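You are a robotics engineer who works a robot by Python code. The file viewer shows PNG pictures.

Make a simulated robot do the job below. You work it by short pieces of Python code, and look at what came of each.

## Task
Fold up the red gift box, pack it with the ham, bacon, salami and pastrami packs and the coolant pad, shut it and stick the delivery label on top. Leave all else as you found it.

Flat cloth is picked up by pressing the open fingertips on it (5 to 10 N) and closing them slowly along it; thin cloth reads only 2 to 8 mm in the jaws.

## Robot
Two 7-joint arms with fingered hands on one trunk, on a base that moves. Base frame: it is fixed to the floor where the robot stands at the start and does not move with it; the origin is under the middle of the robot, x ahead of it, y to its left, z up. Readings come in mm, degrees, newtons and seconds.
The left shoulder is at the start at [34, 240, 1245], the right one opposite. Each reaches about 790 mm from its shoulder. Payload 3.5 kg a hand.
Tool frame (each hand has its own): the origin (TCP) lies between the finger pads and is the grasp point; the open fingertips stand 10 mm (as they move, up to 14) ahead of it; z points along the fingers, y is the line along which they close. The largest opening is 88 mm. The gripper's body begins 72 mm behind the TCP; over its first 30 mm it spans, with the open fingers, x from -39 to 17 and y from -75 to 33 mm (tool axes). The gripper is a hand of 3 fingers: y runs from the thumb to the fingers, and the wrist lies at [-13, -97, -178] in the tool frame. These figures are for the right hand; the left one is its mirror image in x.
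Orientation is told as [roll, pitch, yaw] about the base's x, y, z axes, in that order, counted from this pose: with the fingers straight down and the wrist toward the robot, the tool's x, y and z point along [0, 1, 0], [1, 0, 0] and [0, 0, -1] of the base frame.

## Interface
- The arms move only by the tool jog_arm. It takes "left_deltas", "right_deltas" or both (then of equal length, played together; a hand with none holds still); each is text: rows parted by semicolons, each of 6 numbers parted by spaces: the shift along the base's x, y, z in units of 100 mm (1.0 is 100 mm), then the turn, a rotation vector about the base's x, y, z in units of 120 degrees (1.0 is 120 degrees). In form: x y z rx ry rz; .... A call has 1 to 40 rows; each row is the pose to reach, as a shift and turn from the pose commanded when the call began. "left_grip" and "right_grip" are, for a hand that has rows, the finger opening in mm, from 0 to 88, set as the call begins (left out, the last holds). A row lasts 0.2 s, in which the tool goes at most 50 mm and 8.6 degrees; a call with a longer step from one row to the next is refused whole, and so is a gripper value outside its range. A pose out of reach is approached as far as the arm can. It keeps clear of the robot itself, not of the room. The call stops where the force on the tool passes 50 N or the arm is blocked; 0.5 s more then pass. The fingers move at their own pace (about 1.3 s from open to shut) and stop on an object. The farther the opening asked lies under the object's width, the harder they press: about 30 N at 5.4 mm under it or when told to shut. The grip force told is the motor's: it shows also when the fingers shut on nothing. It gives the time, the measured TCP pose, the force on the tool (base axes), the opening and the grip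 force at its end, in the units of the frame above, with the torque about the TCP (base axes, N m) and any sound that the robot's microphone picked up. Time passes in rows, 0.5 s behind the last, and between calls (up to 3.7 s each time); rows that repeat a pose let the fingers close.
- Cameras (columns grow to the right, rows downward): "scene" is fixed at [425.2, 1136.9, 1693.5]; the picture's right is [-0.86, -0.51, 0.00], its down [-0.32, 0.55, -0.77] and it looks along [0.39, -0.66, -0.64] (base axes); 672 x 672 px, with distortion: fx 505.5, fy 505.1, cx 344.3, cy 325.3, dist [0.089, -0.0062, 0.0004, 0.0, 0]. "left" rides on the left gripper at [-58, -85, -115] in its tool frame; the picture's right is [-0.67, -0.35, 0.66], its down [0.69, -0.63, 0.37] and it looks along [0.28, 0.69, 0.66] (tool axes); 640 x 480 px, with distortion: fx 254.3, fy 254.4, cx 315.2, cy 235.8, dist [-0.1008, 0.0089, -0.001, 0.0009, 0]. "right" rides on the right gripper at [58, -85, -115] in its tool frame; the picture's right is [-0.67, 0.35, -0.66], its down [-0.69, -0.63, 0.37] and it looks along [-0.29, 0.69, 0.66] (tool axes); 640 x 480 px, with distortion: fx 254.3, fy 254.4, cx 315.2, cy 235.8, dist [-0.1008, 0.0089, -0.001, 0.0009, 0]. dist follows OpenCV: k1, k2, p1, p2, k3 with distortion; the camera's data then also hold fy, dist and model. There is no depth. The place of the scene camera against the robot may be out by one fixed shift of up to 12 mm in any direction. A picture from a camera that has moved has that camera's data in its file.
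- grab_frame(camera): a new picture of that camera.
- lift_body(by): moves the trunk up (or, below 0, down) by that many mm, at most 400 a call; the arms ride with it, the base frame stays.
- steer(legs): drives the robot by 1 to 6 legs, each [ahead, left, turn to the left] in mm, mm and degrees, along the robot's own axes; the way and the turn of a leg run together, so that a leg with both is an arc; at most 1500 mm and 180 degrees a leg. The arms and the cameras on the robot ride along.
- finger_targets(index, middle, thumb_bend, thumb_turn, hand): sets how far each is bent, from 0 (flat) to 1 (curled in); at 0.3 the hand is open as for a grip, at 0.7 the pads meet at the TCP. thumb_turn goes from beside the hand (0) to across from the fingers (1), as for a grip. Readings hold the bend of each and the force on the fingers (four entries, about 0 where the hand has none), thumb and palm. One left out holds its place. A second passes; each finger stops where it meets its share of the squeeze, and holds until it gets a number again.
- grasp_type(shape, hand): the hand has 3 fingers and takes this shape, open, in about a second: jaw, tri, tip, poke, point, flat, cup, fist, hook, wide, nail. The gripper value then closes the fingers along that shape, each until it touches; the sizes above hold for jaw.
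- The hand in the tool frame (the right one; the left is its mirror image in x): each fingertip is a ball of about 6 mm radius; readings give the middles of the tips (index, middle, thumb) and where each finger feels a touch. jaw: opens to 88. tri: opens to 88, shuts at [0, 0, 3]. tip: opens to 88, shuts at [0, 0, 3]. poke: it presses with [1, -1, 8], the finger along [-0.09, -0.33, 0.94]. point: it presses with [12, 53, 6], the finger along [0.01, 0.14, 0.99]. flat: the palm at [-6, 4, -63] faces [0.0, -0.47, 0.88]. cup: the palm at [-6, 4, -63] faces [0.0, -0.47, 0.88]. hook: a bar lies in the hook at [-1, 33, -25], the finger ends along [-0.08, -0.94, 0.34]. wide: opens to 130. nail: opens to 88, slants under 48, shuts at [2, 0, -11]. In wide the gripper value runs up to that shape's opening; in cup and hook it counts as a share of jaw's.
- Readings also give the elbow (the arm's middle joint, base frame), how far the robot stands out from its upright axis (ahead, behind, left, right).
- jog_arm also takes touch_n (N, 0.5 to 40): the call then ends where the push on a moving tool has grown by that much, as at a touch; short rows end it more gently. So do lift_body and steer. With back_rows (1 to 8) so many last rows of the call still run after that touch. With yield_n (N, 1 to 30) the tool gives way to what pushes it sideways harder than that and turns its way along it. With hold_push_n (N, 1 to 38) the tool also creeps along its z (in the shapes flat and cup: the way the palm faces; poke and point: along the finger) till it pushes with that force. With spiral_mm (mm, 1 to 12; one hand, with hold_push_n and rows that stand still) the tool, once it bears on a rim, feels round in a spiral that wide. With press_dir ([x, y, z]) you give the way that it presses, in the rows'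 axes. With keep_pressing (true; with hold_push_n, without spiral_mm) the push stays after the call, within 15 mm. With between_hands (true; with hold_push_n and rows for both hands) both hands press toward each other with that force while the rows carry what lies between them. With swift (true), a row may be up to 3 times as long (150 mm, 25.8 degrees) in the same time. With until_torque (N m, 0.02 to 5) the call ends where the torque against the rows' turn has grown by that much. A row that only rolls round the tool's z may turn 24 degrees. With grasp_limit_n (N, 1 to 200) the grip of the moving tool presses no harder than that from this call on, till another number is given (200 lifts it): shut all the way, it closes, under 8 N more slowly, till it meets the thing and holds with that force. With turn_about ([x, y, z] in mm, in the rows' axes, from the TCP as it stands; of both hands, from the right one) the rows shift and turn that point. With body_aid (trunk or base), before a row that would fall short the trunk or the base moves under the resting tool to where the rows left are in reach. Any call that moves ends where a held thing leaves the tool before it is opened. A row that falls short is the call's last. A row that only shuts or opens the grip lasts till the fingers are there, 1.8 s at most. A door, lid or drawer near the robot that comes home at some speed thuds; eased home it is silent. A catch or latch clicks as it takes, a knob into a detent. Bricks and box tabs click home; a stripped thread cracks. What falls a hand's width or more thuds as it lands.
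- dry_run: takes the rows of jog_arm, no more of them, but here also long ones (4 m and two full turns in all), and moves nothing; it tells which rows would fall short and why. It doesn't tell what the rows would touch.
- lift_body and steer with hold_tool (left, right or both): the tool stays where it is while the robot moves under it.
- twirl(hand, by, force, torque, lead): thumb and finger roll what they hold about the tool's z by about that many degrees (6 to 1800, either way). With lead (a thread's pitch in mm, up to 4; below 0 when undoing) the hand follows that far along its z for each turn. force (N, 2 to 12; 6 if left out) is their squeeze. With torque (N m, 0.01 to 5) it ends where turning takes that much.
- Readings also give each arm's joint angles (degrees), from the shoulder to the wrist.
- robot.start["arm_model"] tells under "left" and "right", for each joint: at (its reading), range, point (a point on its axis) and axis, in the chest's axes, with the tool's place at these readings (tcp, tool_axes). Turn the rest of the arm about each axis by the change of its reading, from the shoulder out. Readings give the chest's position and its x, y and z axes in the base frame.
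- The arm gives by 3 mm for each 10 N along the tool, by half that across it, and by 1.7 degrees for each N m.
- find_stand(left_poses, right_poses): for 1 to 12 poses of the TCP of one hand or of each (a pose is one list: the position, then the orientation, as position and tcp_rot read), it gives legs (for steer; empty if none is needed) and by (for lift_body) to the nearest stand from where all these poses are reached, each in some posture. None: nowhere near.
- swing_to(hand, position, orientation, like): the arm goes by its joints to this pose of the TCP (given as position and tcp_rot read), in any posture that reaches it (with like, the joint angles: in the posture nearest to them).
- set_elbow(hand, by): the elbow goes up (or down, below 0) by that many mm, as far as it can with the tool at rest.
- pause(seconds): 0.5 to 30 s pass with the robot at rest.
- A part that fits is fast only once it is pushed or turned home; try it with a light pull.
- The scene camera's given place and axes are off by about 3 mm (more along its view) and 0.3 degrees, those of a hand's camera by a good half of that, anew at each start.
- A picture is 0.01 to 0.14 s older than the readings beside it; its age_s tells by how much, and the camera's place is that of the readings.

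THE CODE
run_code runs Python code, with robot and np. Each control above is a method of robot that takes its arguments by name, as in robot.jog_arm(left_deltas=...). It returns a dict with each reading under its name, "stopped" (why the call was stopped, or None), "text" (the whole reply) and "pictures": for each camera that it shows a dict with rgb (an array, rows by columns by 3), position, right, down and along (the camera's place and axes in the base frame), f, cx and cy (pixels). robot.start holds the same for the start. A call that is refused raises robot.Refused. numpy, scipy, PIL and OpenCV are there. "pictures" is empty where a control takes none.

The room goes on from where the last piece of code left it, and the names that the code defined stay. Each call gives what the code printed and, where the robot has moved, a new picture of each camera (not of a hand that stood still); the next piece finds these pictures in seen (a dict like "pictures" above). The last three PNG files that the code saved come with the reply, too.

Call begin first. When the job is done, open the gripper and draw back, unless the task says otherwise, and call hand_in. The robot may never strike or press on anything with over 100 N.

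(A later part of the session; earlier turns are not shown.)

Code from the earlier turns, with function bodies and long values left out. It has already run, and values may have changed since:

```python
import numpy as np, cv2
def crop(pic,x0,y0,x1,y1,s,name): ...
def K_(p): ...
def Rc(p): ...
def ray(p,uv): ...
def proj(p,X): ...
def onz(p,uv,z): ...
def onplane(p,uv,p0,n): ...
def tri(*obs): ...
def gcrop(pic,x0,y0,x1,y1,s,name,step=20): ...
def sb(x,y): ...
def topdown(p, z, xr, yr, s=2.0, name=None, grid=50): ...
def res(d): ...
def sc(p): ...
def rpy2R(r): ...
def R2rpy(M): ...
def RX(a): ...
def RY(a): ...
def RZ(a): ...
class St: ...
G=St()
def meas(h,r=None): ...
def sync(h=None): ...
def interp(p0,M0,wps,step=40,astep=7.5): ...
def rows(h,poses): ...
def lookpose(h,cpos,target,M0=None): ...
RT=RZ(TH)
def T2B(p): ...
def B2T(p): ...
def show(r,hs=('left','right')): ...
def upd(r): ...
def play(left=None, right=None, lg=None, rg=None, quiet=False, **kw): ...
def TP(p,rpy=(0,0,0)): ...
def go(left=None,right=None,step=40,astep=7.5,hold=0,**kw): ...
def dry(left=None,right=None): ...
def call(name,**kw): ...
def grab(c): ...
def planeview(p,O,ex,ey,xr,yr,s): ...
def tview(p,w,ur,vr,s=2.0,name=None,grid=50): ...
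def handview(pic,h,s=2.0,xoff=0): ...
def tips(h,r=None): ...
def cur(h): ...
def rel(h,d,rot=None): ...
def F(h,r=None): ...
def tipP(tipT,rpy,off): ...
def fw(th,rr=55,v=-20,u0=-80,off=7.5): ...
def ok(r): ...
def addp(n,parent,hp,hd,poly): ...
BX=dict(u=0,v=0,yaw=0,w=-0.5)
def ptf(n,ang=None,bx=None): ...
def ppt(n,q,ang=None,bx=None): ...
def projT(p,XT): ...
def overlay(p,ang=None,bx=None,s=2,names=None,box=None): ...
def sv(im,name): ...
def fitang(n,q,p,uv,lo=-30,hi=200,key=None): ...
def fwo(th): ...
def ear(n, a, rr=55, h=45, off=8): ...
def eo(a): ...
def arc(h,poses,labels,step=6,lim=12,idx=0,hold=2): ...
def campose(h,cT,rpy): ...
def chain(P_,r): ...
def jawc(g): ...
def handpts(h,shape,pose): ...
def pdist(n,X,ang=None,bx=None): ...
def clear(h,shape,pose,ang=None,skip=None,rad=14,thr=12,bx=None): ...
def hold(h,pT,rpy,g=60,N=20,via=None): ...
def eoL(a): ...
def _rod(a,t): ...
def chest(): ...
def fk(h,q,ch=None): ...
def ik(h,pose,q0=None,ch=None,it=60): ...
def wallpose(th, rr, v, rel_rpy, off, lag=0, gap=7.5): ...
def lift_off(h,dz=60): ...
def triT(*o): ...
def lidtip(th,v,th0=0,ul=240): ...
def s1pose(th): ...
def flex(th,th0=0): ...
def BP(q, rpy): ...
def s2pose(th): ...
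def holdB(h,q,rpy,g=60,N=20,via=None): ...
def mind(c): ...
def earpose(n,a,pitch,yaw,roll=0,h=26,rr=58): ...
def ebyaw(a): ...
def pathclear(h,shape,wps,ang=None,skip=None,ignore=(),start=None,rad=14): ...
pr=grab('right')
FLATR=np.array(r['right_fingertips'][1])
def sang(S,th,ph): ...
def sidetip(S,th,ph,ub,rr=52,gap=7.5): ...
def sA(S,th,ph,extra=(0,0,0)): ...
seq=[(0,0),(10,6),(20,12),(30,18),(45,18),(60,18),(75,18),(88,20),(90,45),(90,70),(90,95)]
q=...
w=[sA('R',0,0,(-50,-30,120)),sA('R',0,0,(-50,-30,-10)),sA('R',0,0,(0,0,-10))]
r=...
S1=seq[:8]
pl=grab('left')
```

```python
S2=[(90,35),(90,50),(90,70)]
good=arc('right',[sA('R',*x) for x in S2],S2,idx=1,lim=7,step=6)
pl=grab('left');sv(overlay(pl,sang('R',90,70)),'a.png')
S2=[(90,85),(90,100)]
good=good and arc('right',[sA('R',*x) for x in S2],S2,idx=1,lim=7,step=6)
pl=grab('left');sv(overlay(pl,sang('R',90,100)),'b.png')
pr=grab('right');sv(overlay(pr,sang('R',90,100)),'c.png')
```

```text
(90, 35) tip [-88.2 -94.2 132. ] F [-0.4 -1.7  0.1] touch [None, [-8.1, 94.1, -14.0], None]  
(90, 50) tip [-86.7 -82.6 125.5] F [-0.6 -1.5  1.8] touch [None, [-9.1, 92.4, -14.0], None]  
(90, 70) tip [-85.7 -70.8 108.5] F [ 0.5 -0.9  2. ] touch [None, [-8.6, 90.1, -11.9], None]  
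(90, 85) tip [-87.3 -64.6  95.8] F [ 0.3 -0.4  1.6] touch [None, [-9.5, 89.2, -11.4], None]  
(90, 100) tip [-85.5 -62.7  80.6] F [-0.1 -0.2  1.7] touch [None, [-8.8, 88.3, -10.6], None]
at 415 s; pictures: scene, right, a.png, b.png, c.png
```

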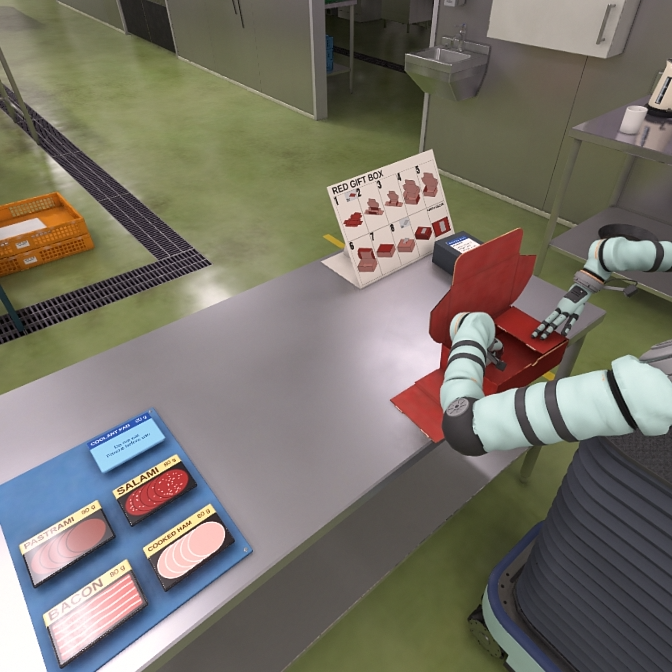

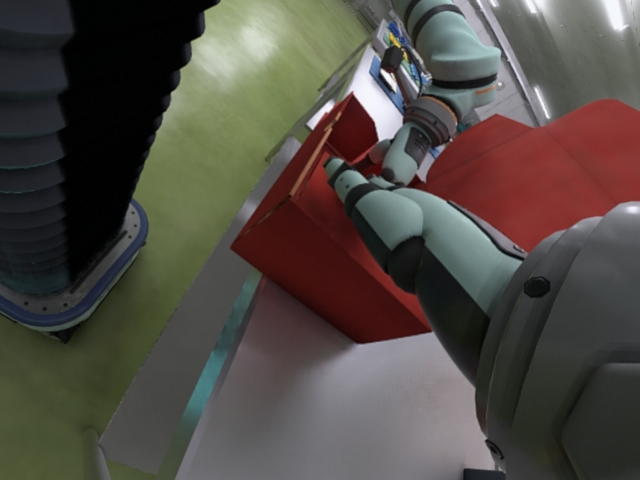

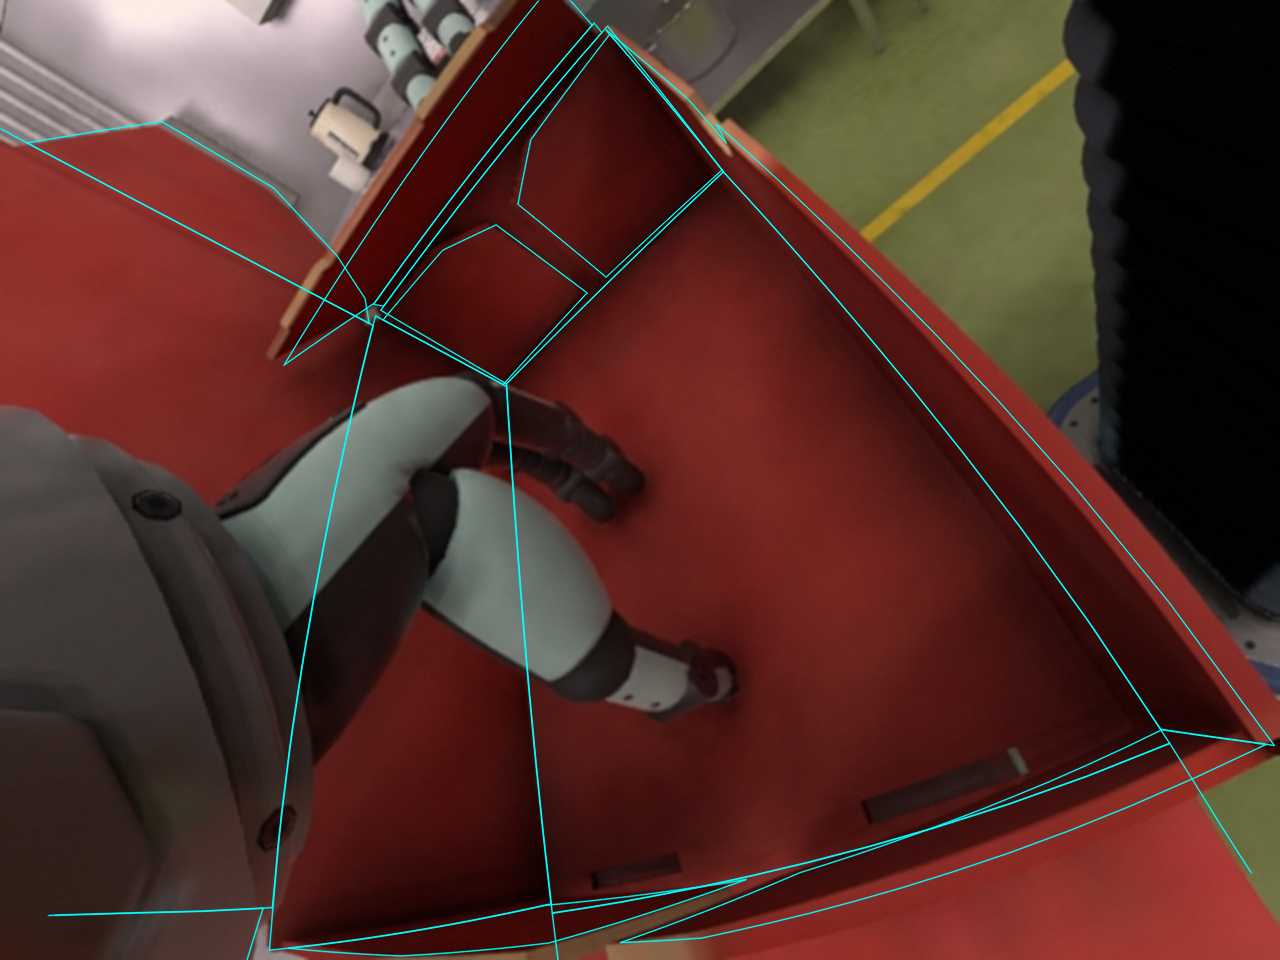

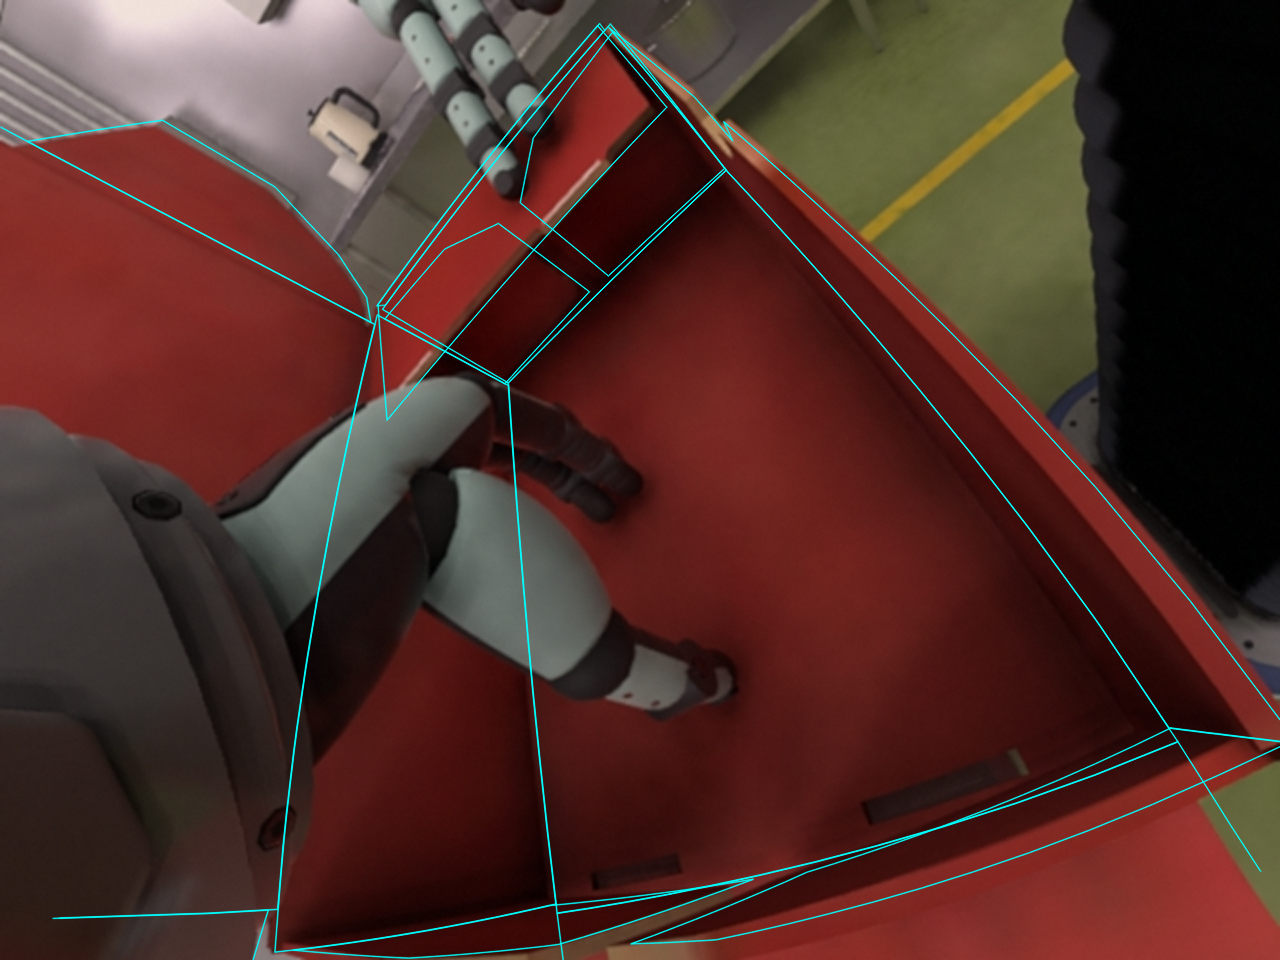

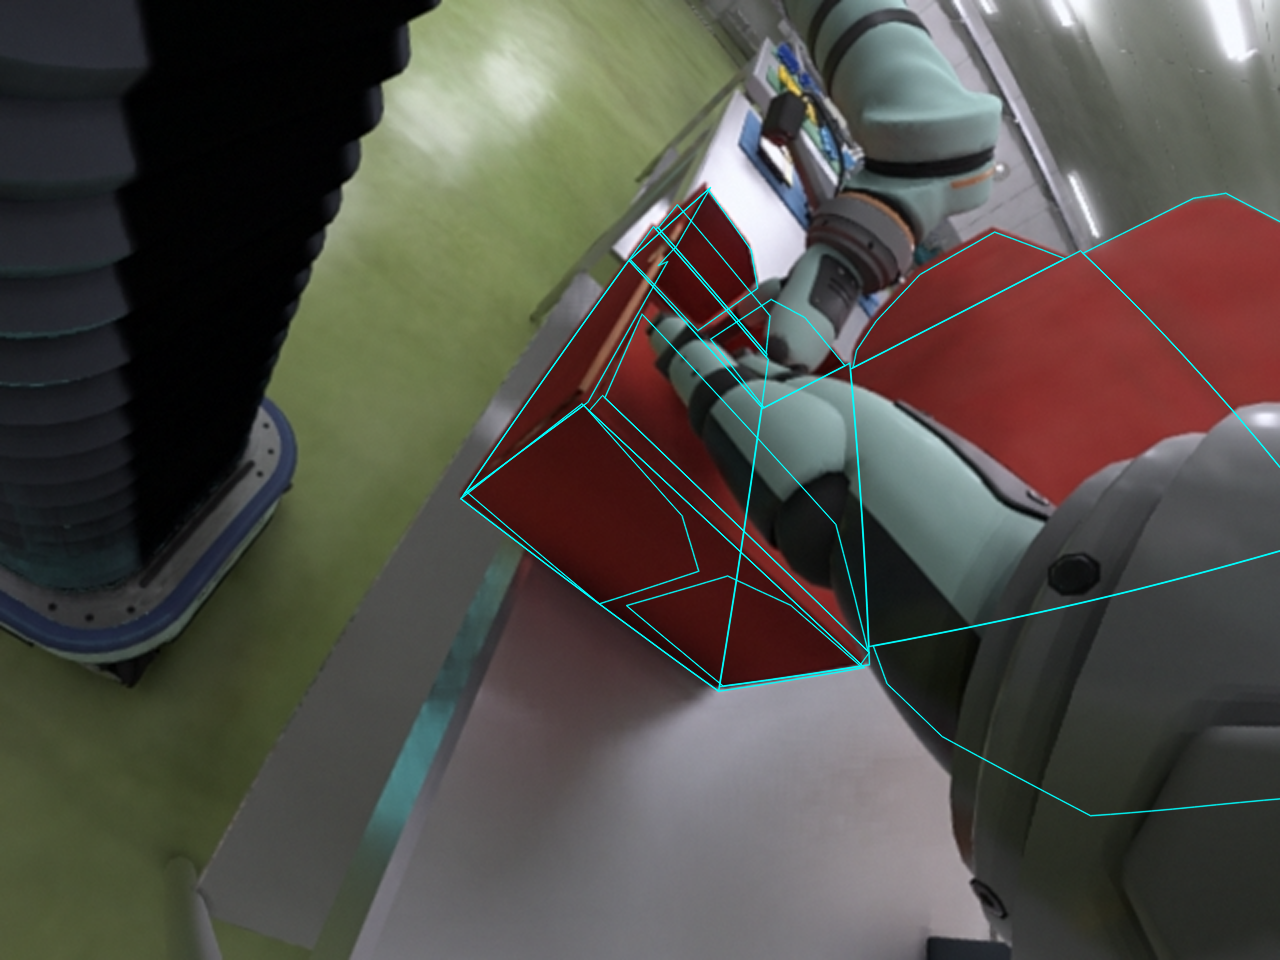

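```python
r=go(right=[sA('R',*x) for x in [(90,80),(86,60),(78,45),(68,35),(55,25),(42,20)]],step=10,hold=2)
print(r.get('right_touch'))
r=go(right=rel('right',[0,-50,50]),step=25,quiet=True)
pl=grab('left');pr=grab('right');ps=grab('scene')
sv(overlay(pl,sang('R',55,50)),'a.png');sv(overlay(pr,sang('R',55,50)),'b.png');sv(overlay(ps,sang('R',55,50),s=5,box=(440,220,640,420)),'c.png')
```

```text
t=420 stopped=None
 R T[-139.4 -275.7   41.6] rpyT[ -0.2 -28.5  71.9] F_T[ 0.8  0.4 -0.6] tq[-0.    0.03 -0.01] w=80.7 g=0.1
  | left_touch: [-, [7.3, 36.2, 10.2], [-3.4, -41.0, 8.6]]
None
at 421 s; pictures: scene, right, a.png, b.png, c.png
```

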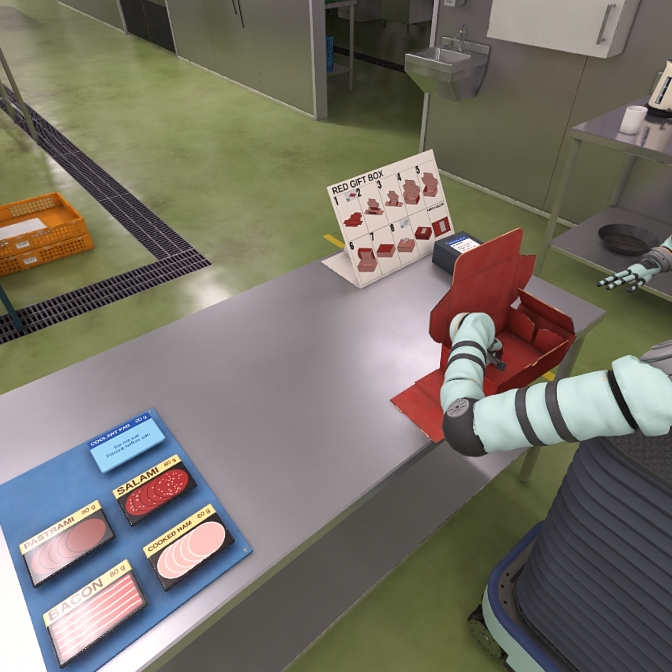

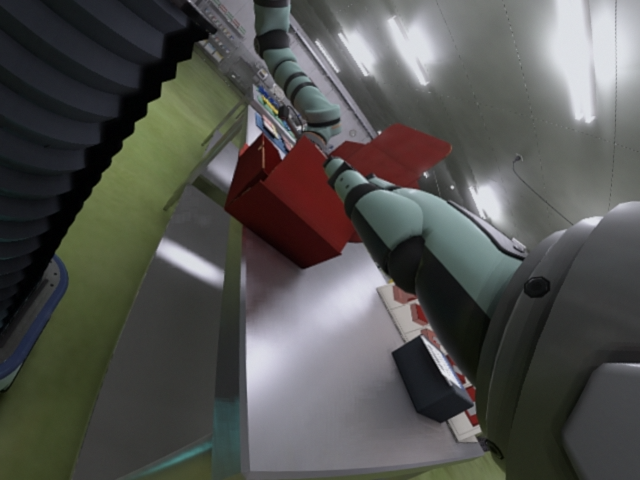

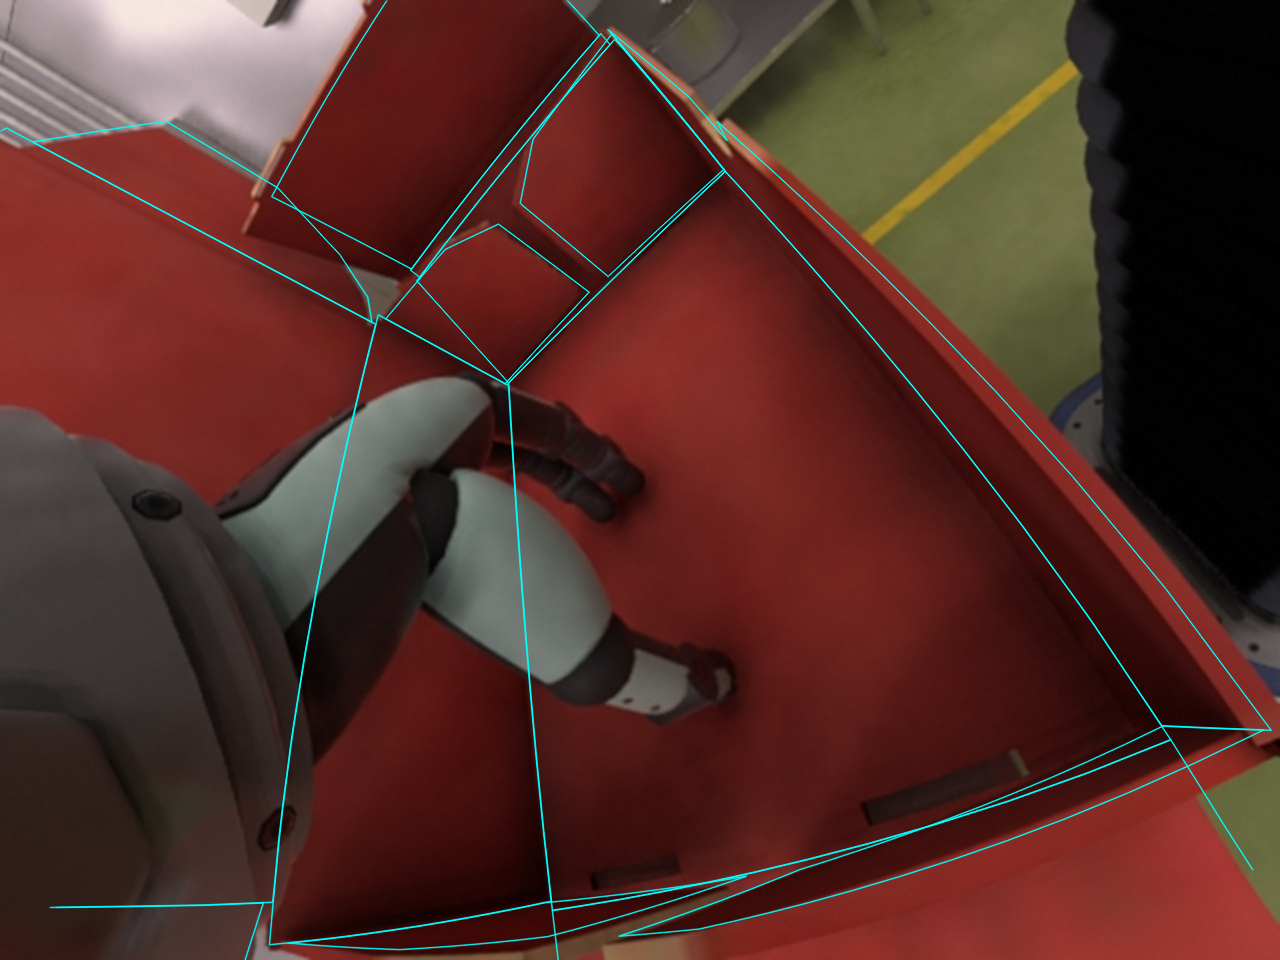

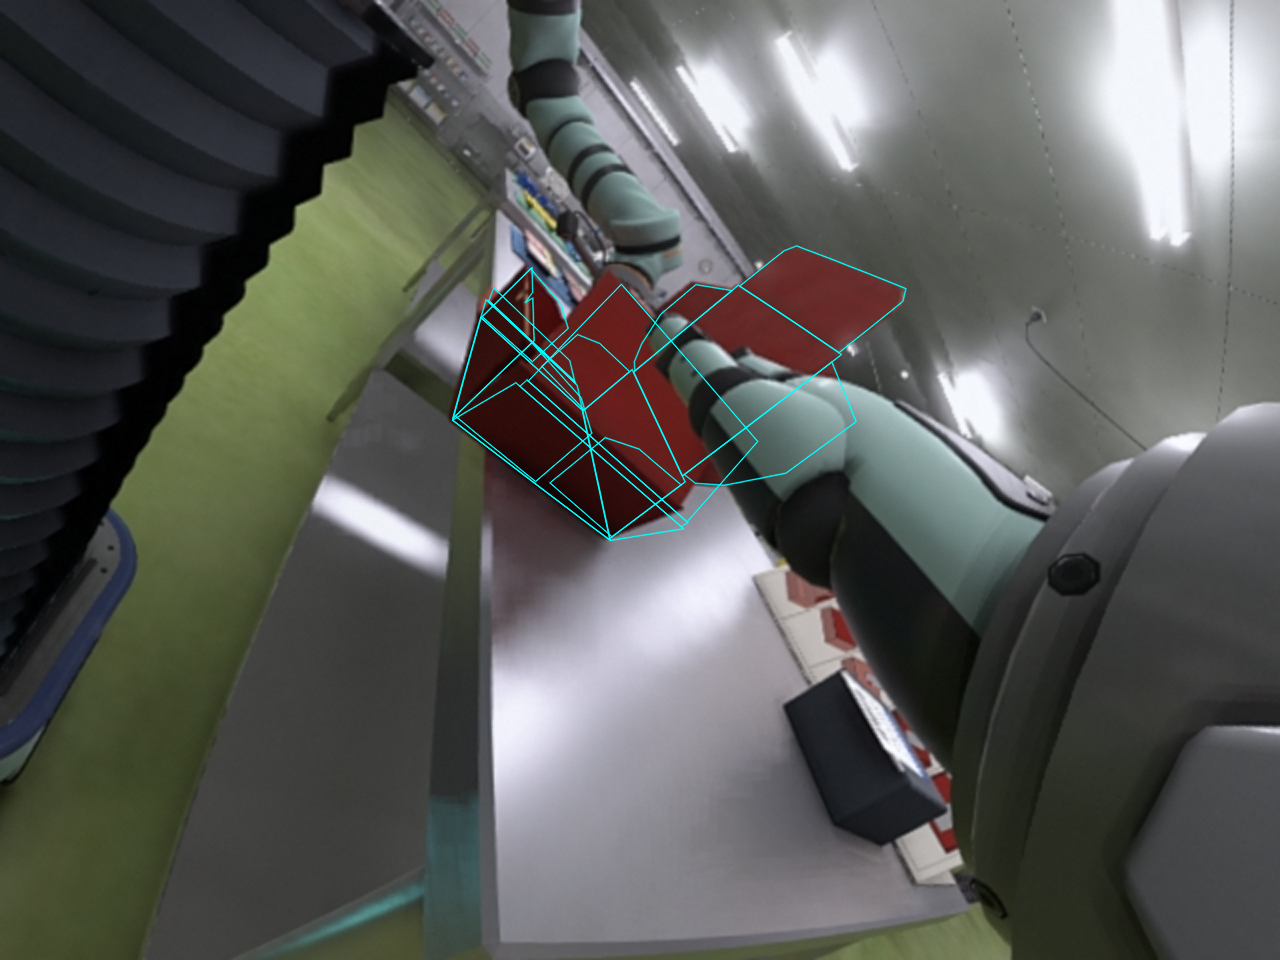

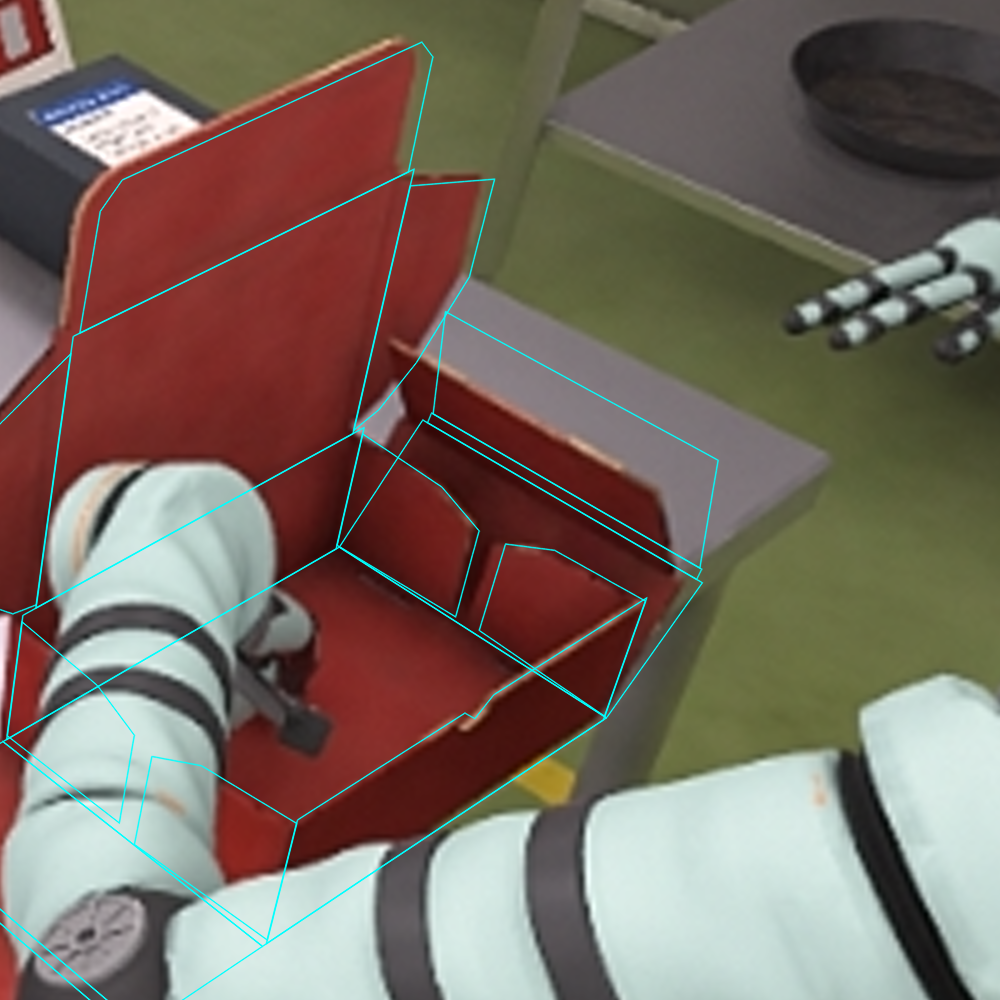

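```python
upd(robot.grasp_type(shape='jaw',hand='right'))
def pinchpose(S,th,ph,thumb=None,ub=-12,pitch=-20,g=88,rr=52,gap=7.5):
    s=1 if S=='L' else -1
    Rb,tb=ptf('base')
    pf=(sidetip(S,th,ph,ub,rr,gap)-tb)@Rb
    if thumb is not None:
        pt=np.array([ub,s*(123-thumb[0]),thumb[1]])
        d=pf-pt;g=np.linalg.norm(d)-12;pitch=-np.degrees(np.arctan2(d[2],abs(d[1])))
    M=rpy2R((0,pitch,-s*90))
    tcp=pf-M@np.array([0,g/2+6,2.5])
    return TP(Rb@tcp+tb,Rb@M),g,pitch
PL=[(58,52,None),(70,62,None),(82,68,None),(89,78,None),(90,95,None),(90,108,(-13,48)),(90,125,(-10,38)),(90,142,(-9,30)),(90,156,(-9,27)),(90,167,(-9,25))]
q=None
for th,ph,tb in PL:
    ps,g,pt=pinchpose('R',th,ph,tb);q,e,el,wr=ik('right',ps,q)
    sk=[[5,g/2+6,3],[-9,g/2+6,3],[0,-g/2-6,2]]
    print(th,ph,'g %.0f pitch %.0f err %.0f'%(g,pt,e),B2T(ps[0]),clear('right',g,ps,sang('R',th,ph),skip=sk,rad=12,thr=10))
p0=pinchpose('R',58,52)[0];pre=(p0[0]+RT@[0,-35,25],p0[1])
print(pathclear('right',88,[pre,p0],sang('R',64,62)))
```

```text
58 52 g 88 pitch -20 err 1 [ -80.8 -202.   108.3] {'inR': (9, (-9, 50, -12))}
70 62 g 88 pitch -20 err 0 [ -78.7 -167.1  107.6] {}
82 68 g 88 pitch -20 err 0 [ -76.9 -137.8   99.9] {}
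89 78 g 88 pitch -20 err 0 [ -75.8 -119.6   86.5] {'inR': (10, (5, 43, -8))}
90 95 g 88 pitch -20 err 0 [ -75.4 -114.    69.7] {'inR': (7, (5, 43, -8))}
90 108 g 62 pitch -19 err 0 [ -74.7 -102.1   62.2] {'efR': (8, (0, -36, -10)), 'sideR': (9, (0, -36, -10)), 'inR': (7, (5, 32, -9))}
90 125 g 53 pitch -17 err 0 [ -74.7 -102.7   49.4] {'efR': (5, (0, -33, -10)), 'sideR': (6, (0, -33, -10)), 'spR': (10, (3, -34, -37)), 'inR': (4, (5, 29, -8))}
90 142 g 42 pitch -14 err 0 [ -75.  -106.4   38.7] {'efR': (6, (1, -29, -12)), 'sideR': (7, (1, -29, -12)), 'inR': (4, (5, 24, -12))}
90 156 g 32 pitch -10 err 0 [ -75.3 -111.1   32.9] {'efR': (6, (1, -25, -12)), 'sideR': (7, (1, -25, -12)), 'inR': (2, (5, 20, -12))}
90 167 g 22 pitch -8 err 0 [ -75.5 -115.4   29.3] {'efR': (7, (1, -22, -11)), 'sideR': (8, (1, -22, -11)), 'spR': (7, (6, 20, -46)), 'inR': (2, (5, 17, -11))}
(18, 'inR', (-9, 50, 3), 8)
at 422 s; pictures: scene, right
```

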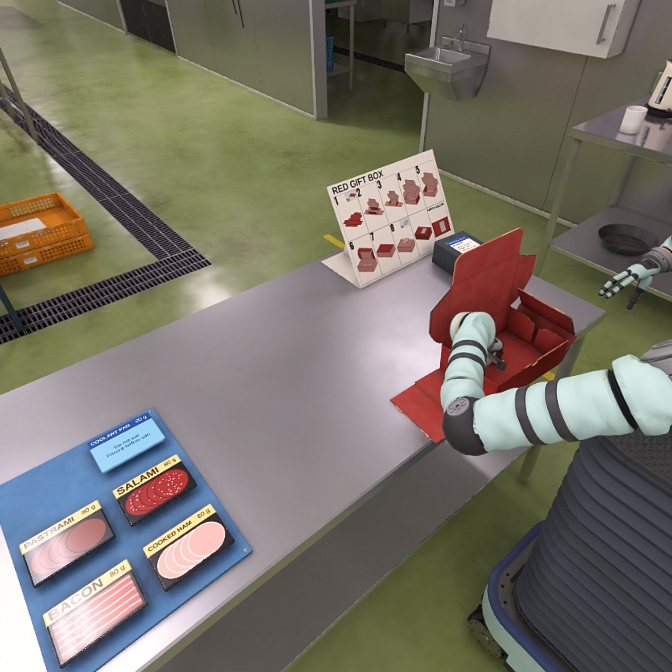

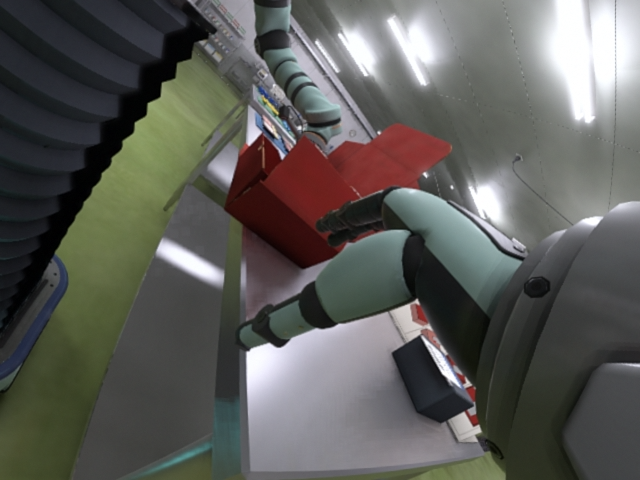

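```python
def snd(r): return [l for l in r['text'].split('\n') if any(w in l.lower() for w in ('sound','click','thud','crack','reach','micro'))]
def dopinch(S,PL,lim=10,step=5,**kw):
    h='left' if S=='L' else 'right'
    for th,ph,tb in PL:
        ps,g,pt=pinchpose(S,th,ph,tb,**kw)
        r=go(**{h:ps,h[0]+'g':float(np.clip(g,0,88))},step=step,hold=2,quiet=True,grasp_limit_n=12)
        f=RT.T@np.array(r.get(h+'_mean force',r[h+'_contact_force']))
        print(th,ph,'g %.0f/%.1f'%(g,r[h+'_width']),'grip',r[h+'_grip_force'],'F',f,'ff',r[h+'_finger forces'],tips(h)[[0,2]].ravel(),r['stopped'] or '',snd(r) or '')
        if not ok(r) or np.linalg.norm(f)>lim: print('ABORT');return False
    return True
r=go(right=[pre,p0],step=20,quiet=True,rg=88)
good=dopinch('R',PL[1:7])
pl=grab('left');sv(overlay(pl,sang('R',90,125)),'a.png')
good=good and dopinch('R',PL[7:9])
pl=grab('left');sv(overlay(pl,sang('R',90,156)),'b.png')
pr=grab('right');sv(overlay(pr,sang('R',90,156)),'c.png')
```

```text
70 62 g 88/81.6 grip 0.1 F [ 0.2 -0.8  0.9] ff [0.0, 0.4, 0.0, 0.0, 0.0, 0.0] [ -79.8 -118.6  125.2  -81.  -213.3   91. ]  
82 68 g 88/81.6 grip 0.0 F [-0.3  0.2  0.1] ff [0.0, 0.3, 0.0, 0.0, 0.0, 0.0] [ -78.6  -89.4  116.8  -79.6 -184.9   82.6]  
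89 78 g 88/80.8 grip 0.1 F [ 0.2 -0.1  0.6] ff [0.1, 0.7, 0.0, 0.0, 0.0, 0.0] [ -76.7  -71.3  102.7  -77.8 -166.9   68.5]  
90 95 g 88/81.9 grip 0.1 F [-0.2 -0.3  1.4] ff [0.1, 1.2, 0.1, 0.0, 0.1, 0.0] [ -76.8  -64.    86.7  -77.8 -159.5   52.4]  
90 108 g 62/64.3 grip 0.0 F [0.7 0.5 1.5] ff [0.8, 0.9, 0.0, 0.1, 0.1, 0.1] [ -77.8  -64.7   73.   -76.9 -132.4   47.4]  
90 125 g 53/54.3 grip 0.1 F [-0.1  1.5  1.3] ff [1.1, 0.9, 0.0, 0.1, 0.0, 0.0] [ -75.8  -68.7   57.3  -75.5 -131.9   37.9]  
90 142 g 42/42.7 grip 6.7 F [-0.1 -0.   1.6] ff [1.3, 1.6, 0.1, 0.0, 2.8, 0.1] [ -78.   -75.6   43.8  -77.1 -128.7   31.7]  
90 156 g 32/29.8 grip 2.6 F [-0.3 -3.5  1.7] ff [0.8, 1.2, 0.0, 0.0, 4.1, 0.0] [ -78.2  -89.7   35.8  -76.3 -127.6   29.9]
at 436 s; pictures: scene, right, a.png, b.png, c.png
```

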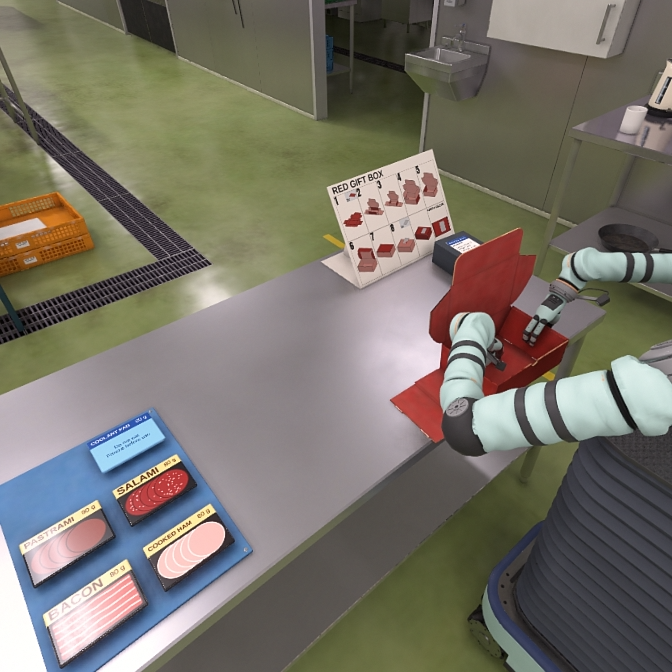

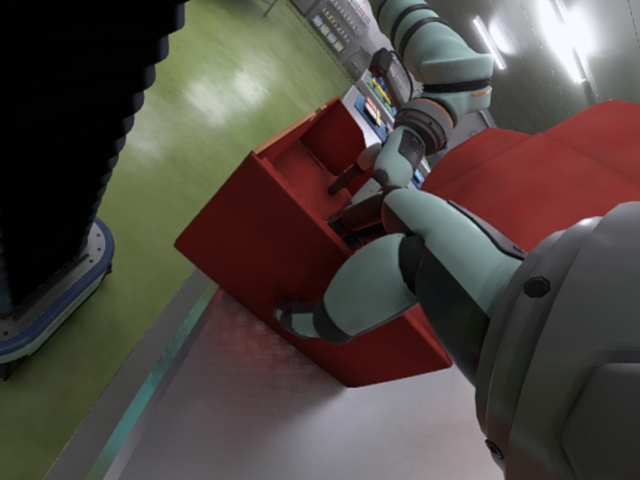

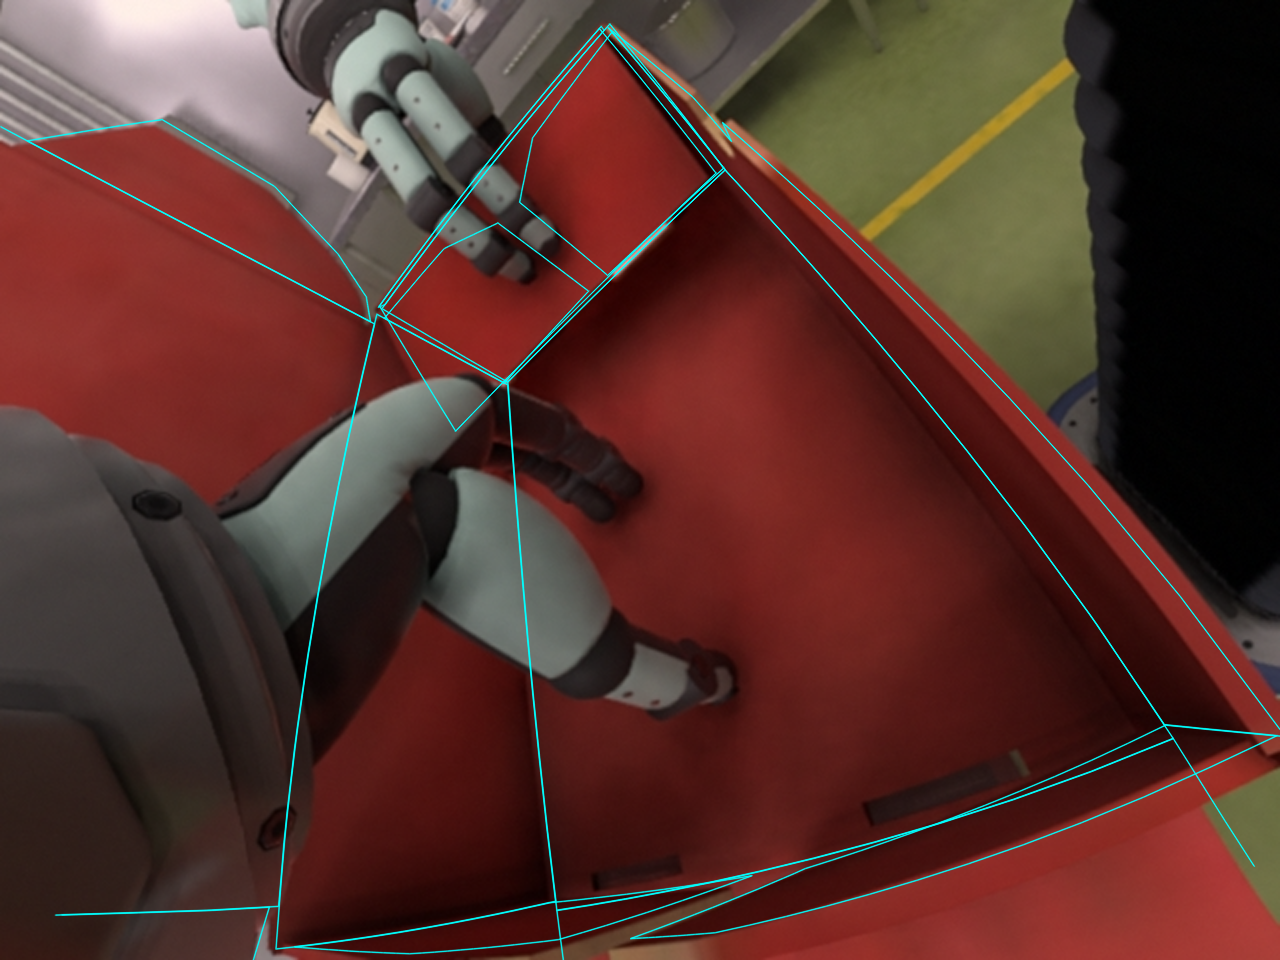

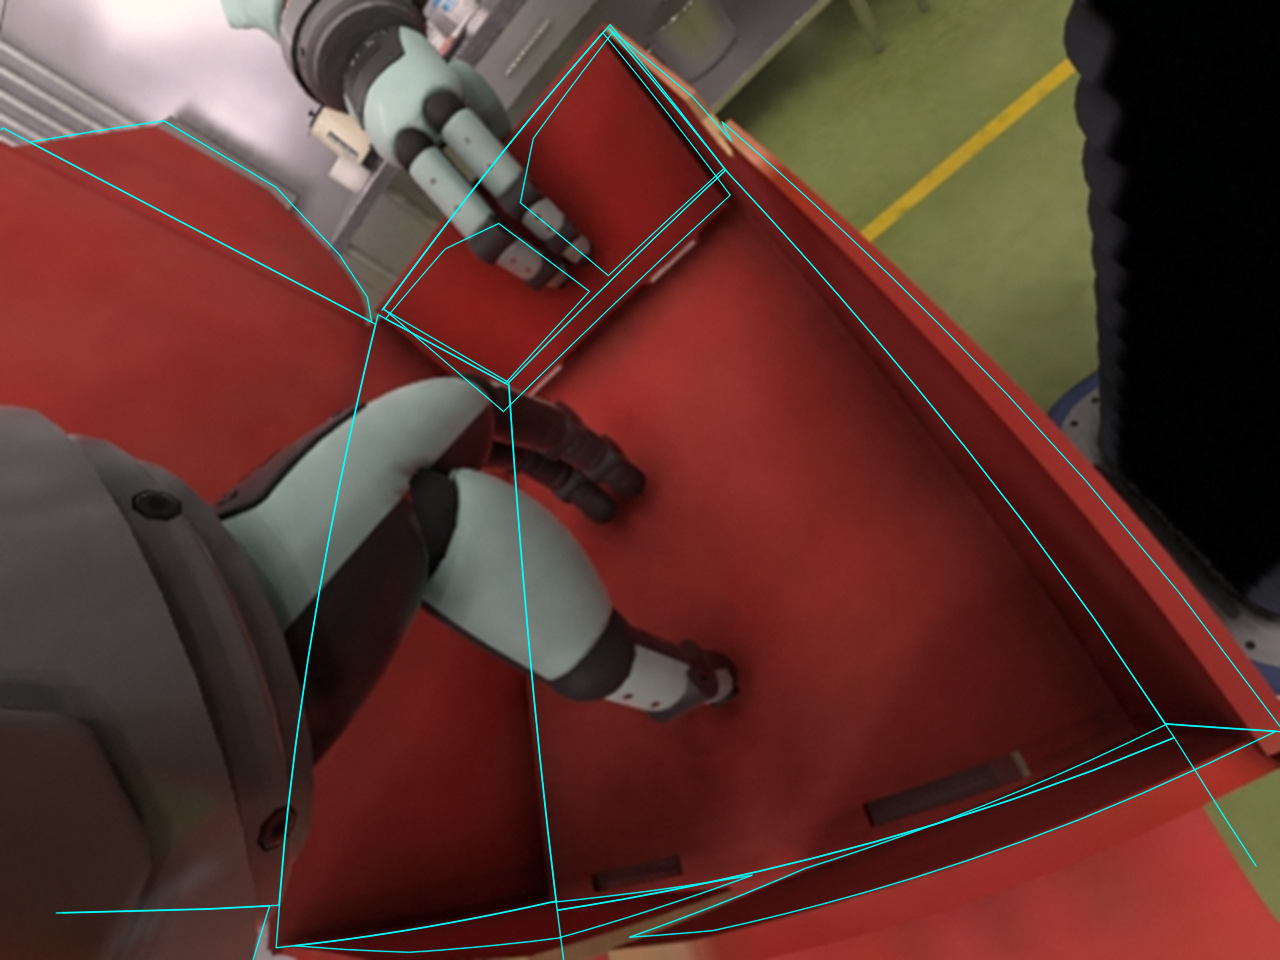

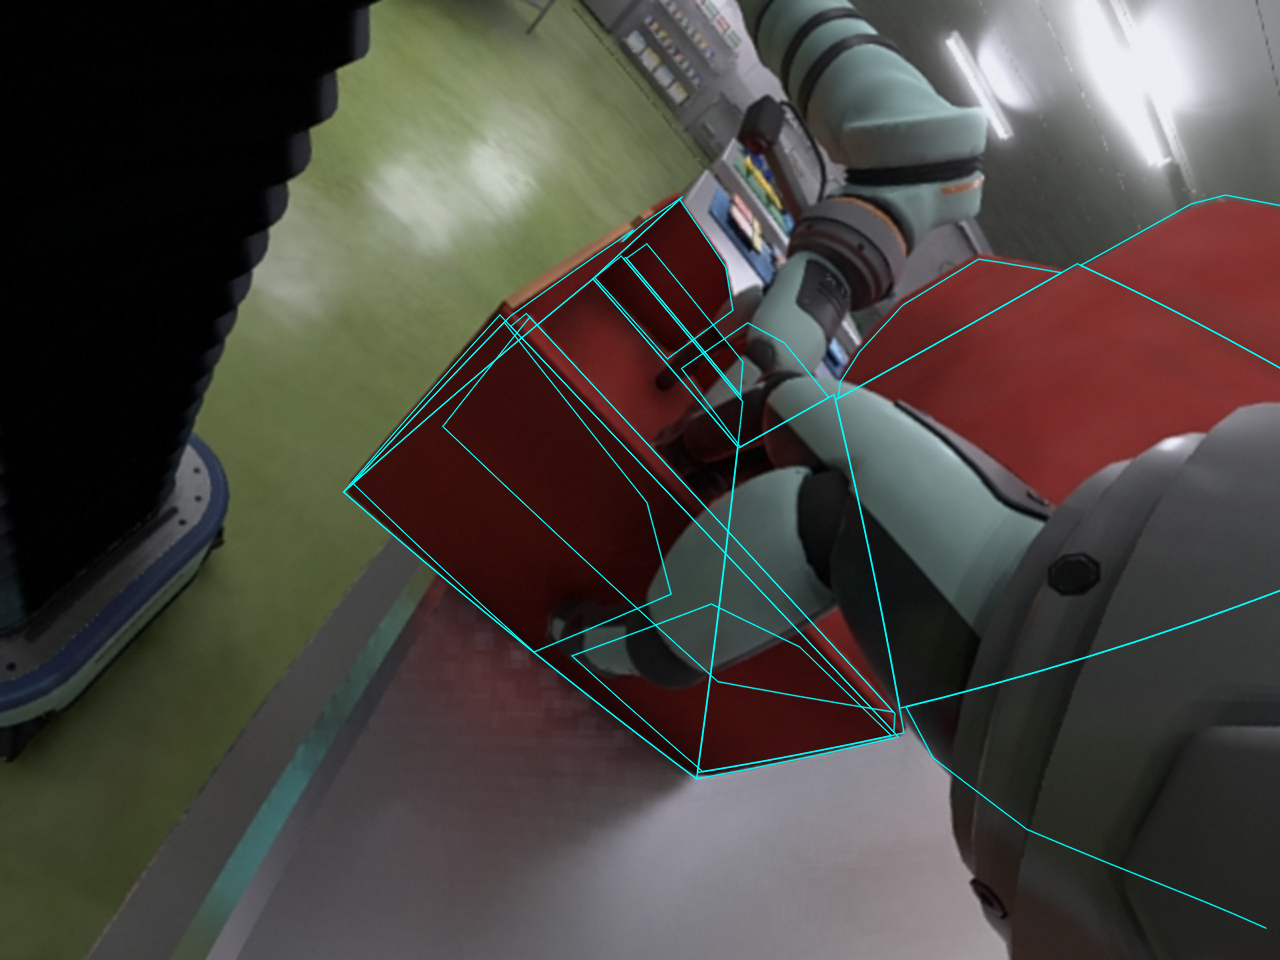

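```python
good=dopinch('R',[(90,167,(-11,25))])
pl=grab('left');sv(overlay(pl,s=3,names=['base'],box=(140,0,420,240)),'a.png')
r=go(right=BP([-12,-119.5,26],(0,-3,90)),rg=4,grasp_limit_n=15,step=2,hold=5);print(r['text'])
pl=grab('left');sv(overlay(pl,s=3,names=['base'],box=(140,0,420,240)),'b.png')
```

```text
90 167 g 24/26.6 grip 12.0 F [0.2 1.6 4.3] ff [5.8, 4.0, 0.1, 0.0, 7.0, 0.0] [ -77.5  -93.1   30.9  -74.7 -127.    28.2]  
t=440 stopped=None
 R T[ -75.9 -115.5   31.4] rpyT[-0.4 -3.8 87. ] F_T[1.2 5.6 8.8] tq[0.23 0.01 0.01] w=25.5 g=15.5
  | left_touch: [-, [6.7, 37.0, 10.2], [-3.0, -40.5, 9.1]]
  | right_touch: [[5.4, 16.6, 2.8], [-9.0, 15.7, 3.6], [0.4, -7.7, 1.3]]
t: 439.5
left_position: [566.5, 232.7, 833.5]
left_tcp_rot: [0.1, -0.2, -101.2]
left_contact_force: [-1.8, -1.9, 20.3]
left_mean force: [-1.06, -0.72, 19.56]
left_still pressing with: 20
left_wrist_torque: [0.03, -0.05, 0.02]
left_width: 62.7
left_grip_force: 0.0
left_shape: jaw
left_bend: [0.43, 0.43, 0.4, 0.99]
left_finger forces: [0.0, 9.6, 0.0, 0.1, 10.4, 0.1]
left_fingertips: [[-4.5, 35.8, 2.4], [9.7, 36.3, 2.4], [0.2, -36.5, 4.0]]
left_touch: [-, [6.7, 37.0, 10.2], [-3.0, -40.5, 9.1]]
left_joint angles: [43.8, 35.6, -57.4, 92.9, 87.2, -61.7, -14.1]
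left_elbow: [509.7, 596.7, 1048.8]
right_position: [487.9, 93.5, 853.4]
right_tcp_rot: [-0.4, -3.8, 67.5]
right_contact_force: [3.0, 4.9, 8.8]
right_mean force: [2.75, 5.73, 8.96]
right_wrist_torque: [0.22, -0.07, 0.01]
right_width: 25.5
right_grip_force: 15.5
right_shape: jaw
right_bend: [0.58, 0.58, 0.61, 1.0]
right_finger forces: [10.4, 6.5, 0.0, 0.0, 8.0, 0.0]
right_fingertips: [[5.6, 20.3, 2.7], [-9.3, 19.6, 1.5], [0.5, -12.5, 0.6]]
right_touch: [[5.4, 16.6, 2.8], [-9.0, 15.7, 3.6], [0.4, -7.7, 1.3]]
right_joint angles: [32.5, 45.3, -44.8, 101.9, 99.2, -68.8, -27.9]
right_elbow: [195.6, -129.5, 1040.6]
right joints allow a turn about the tool's z of: [130.0, -220.0]
trunk travel left (down, up): [-304.0, 151.0]
robot x, y, heading: [156.8, 335.4, -19.5]
stands out: [472.0, 245.0, 440.0, 499.0]
chest position: [145.3, 338.6, 1229.3]
chest axes: [[0.9406, -0.334, -0.0612], [0.3346, 0.9424, -0.0003], [0.0578, -0.0202, 0.9981]]
at 440 s; pictures: scene, right, left, a.png, b.png
```

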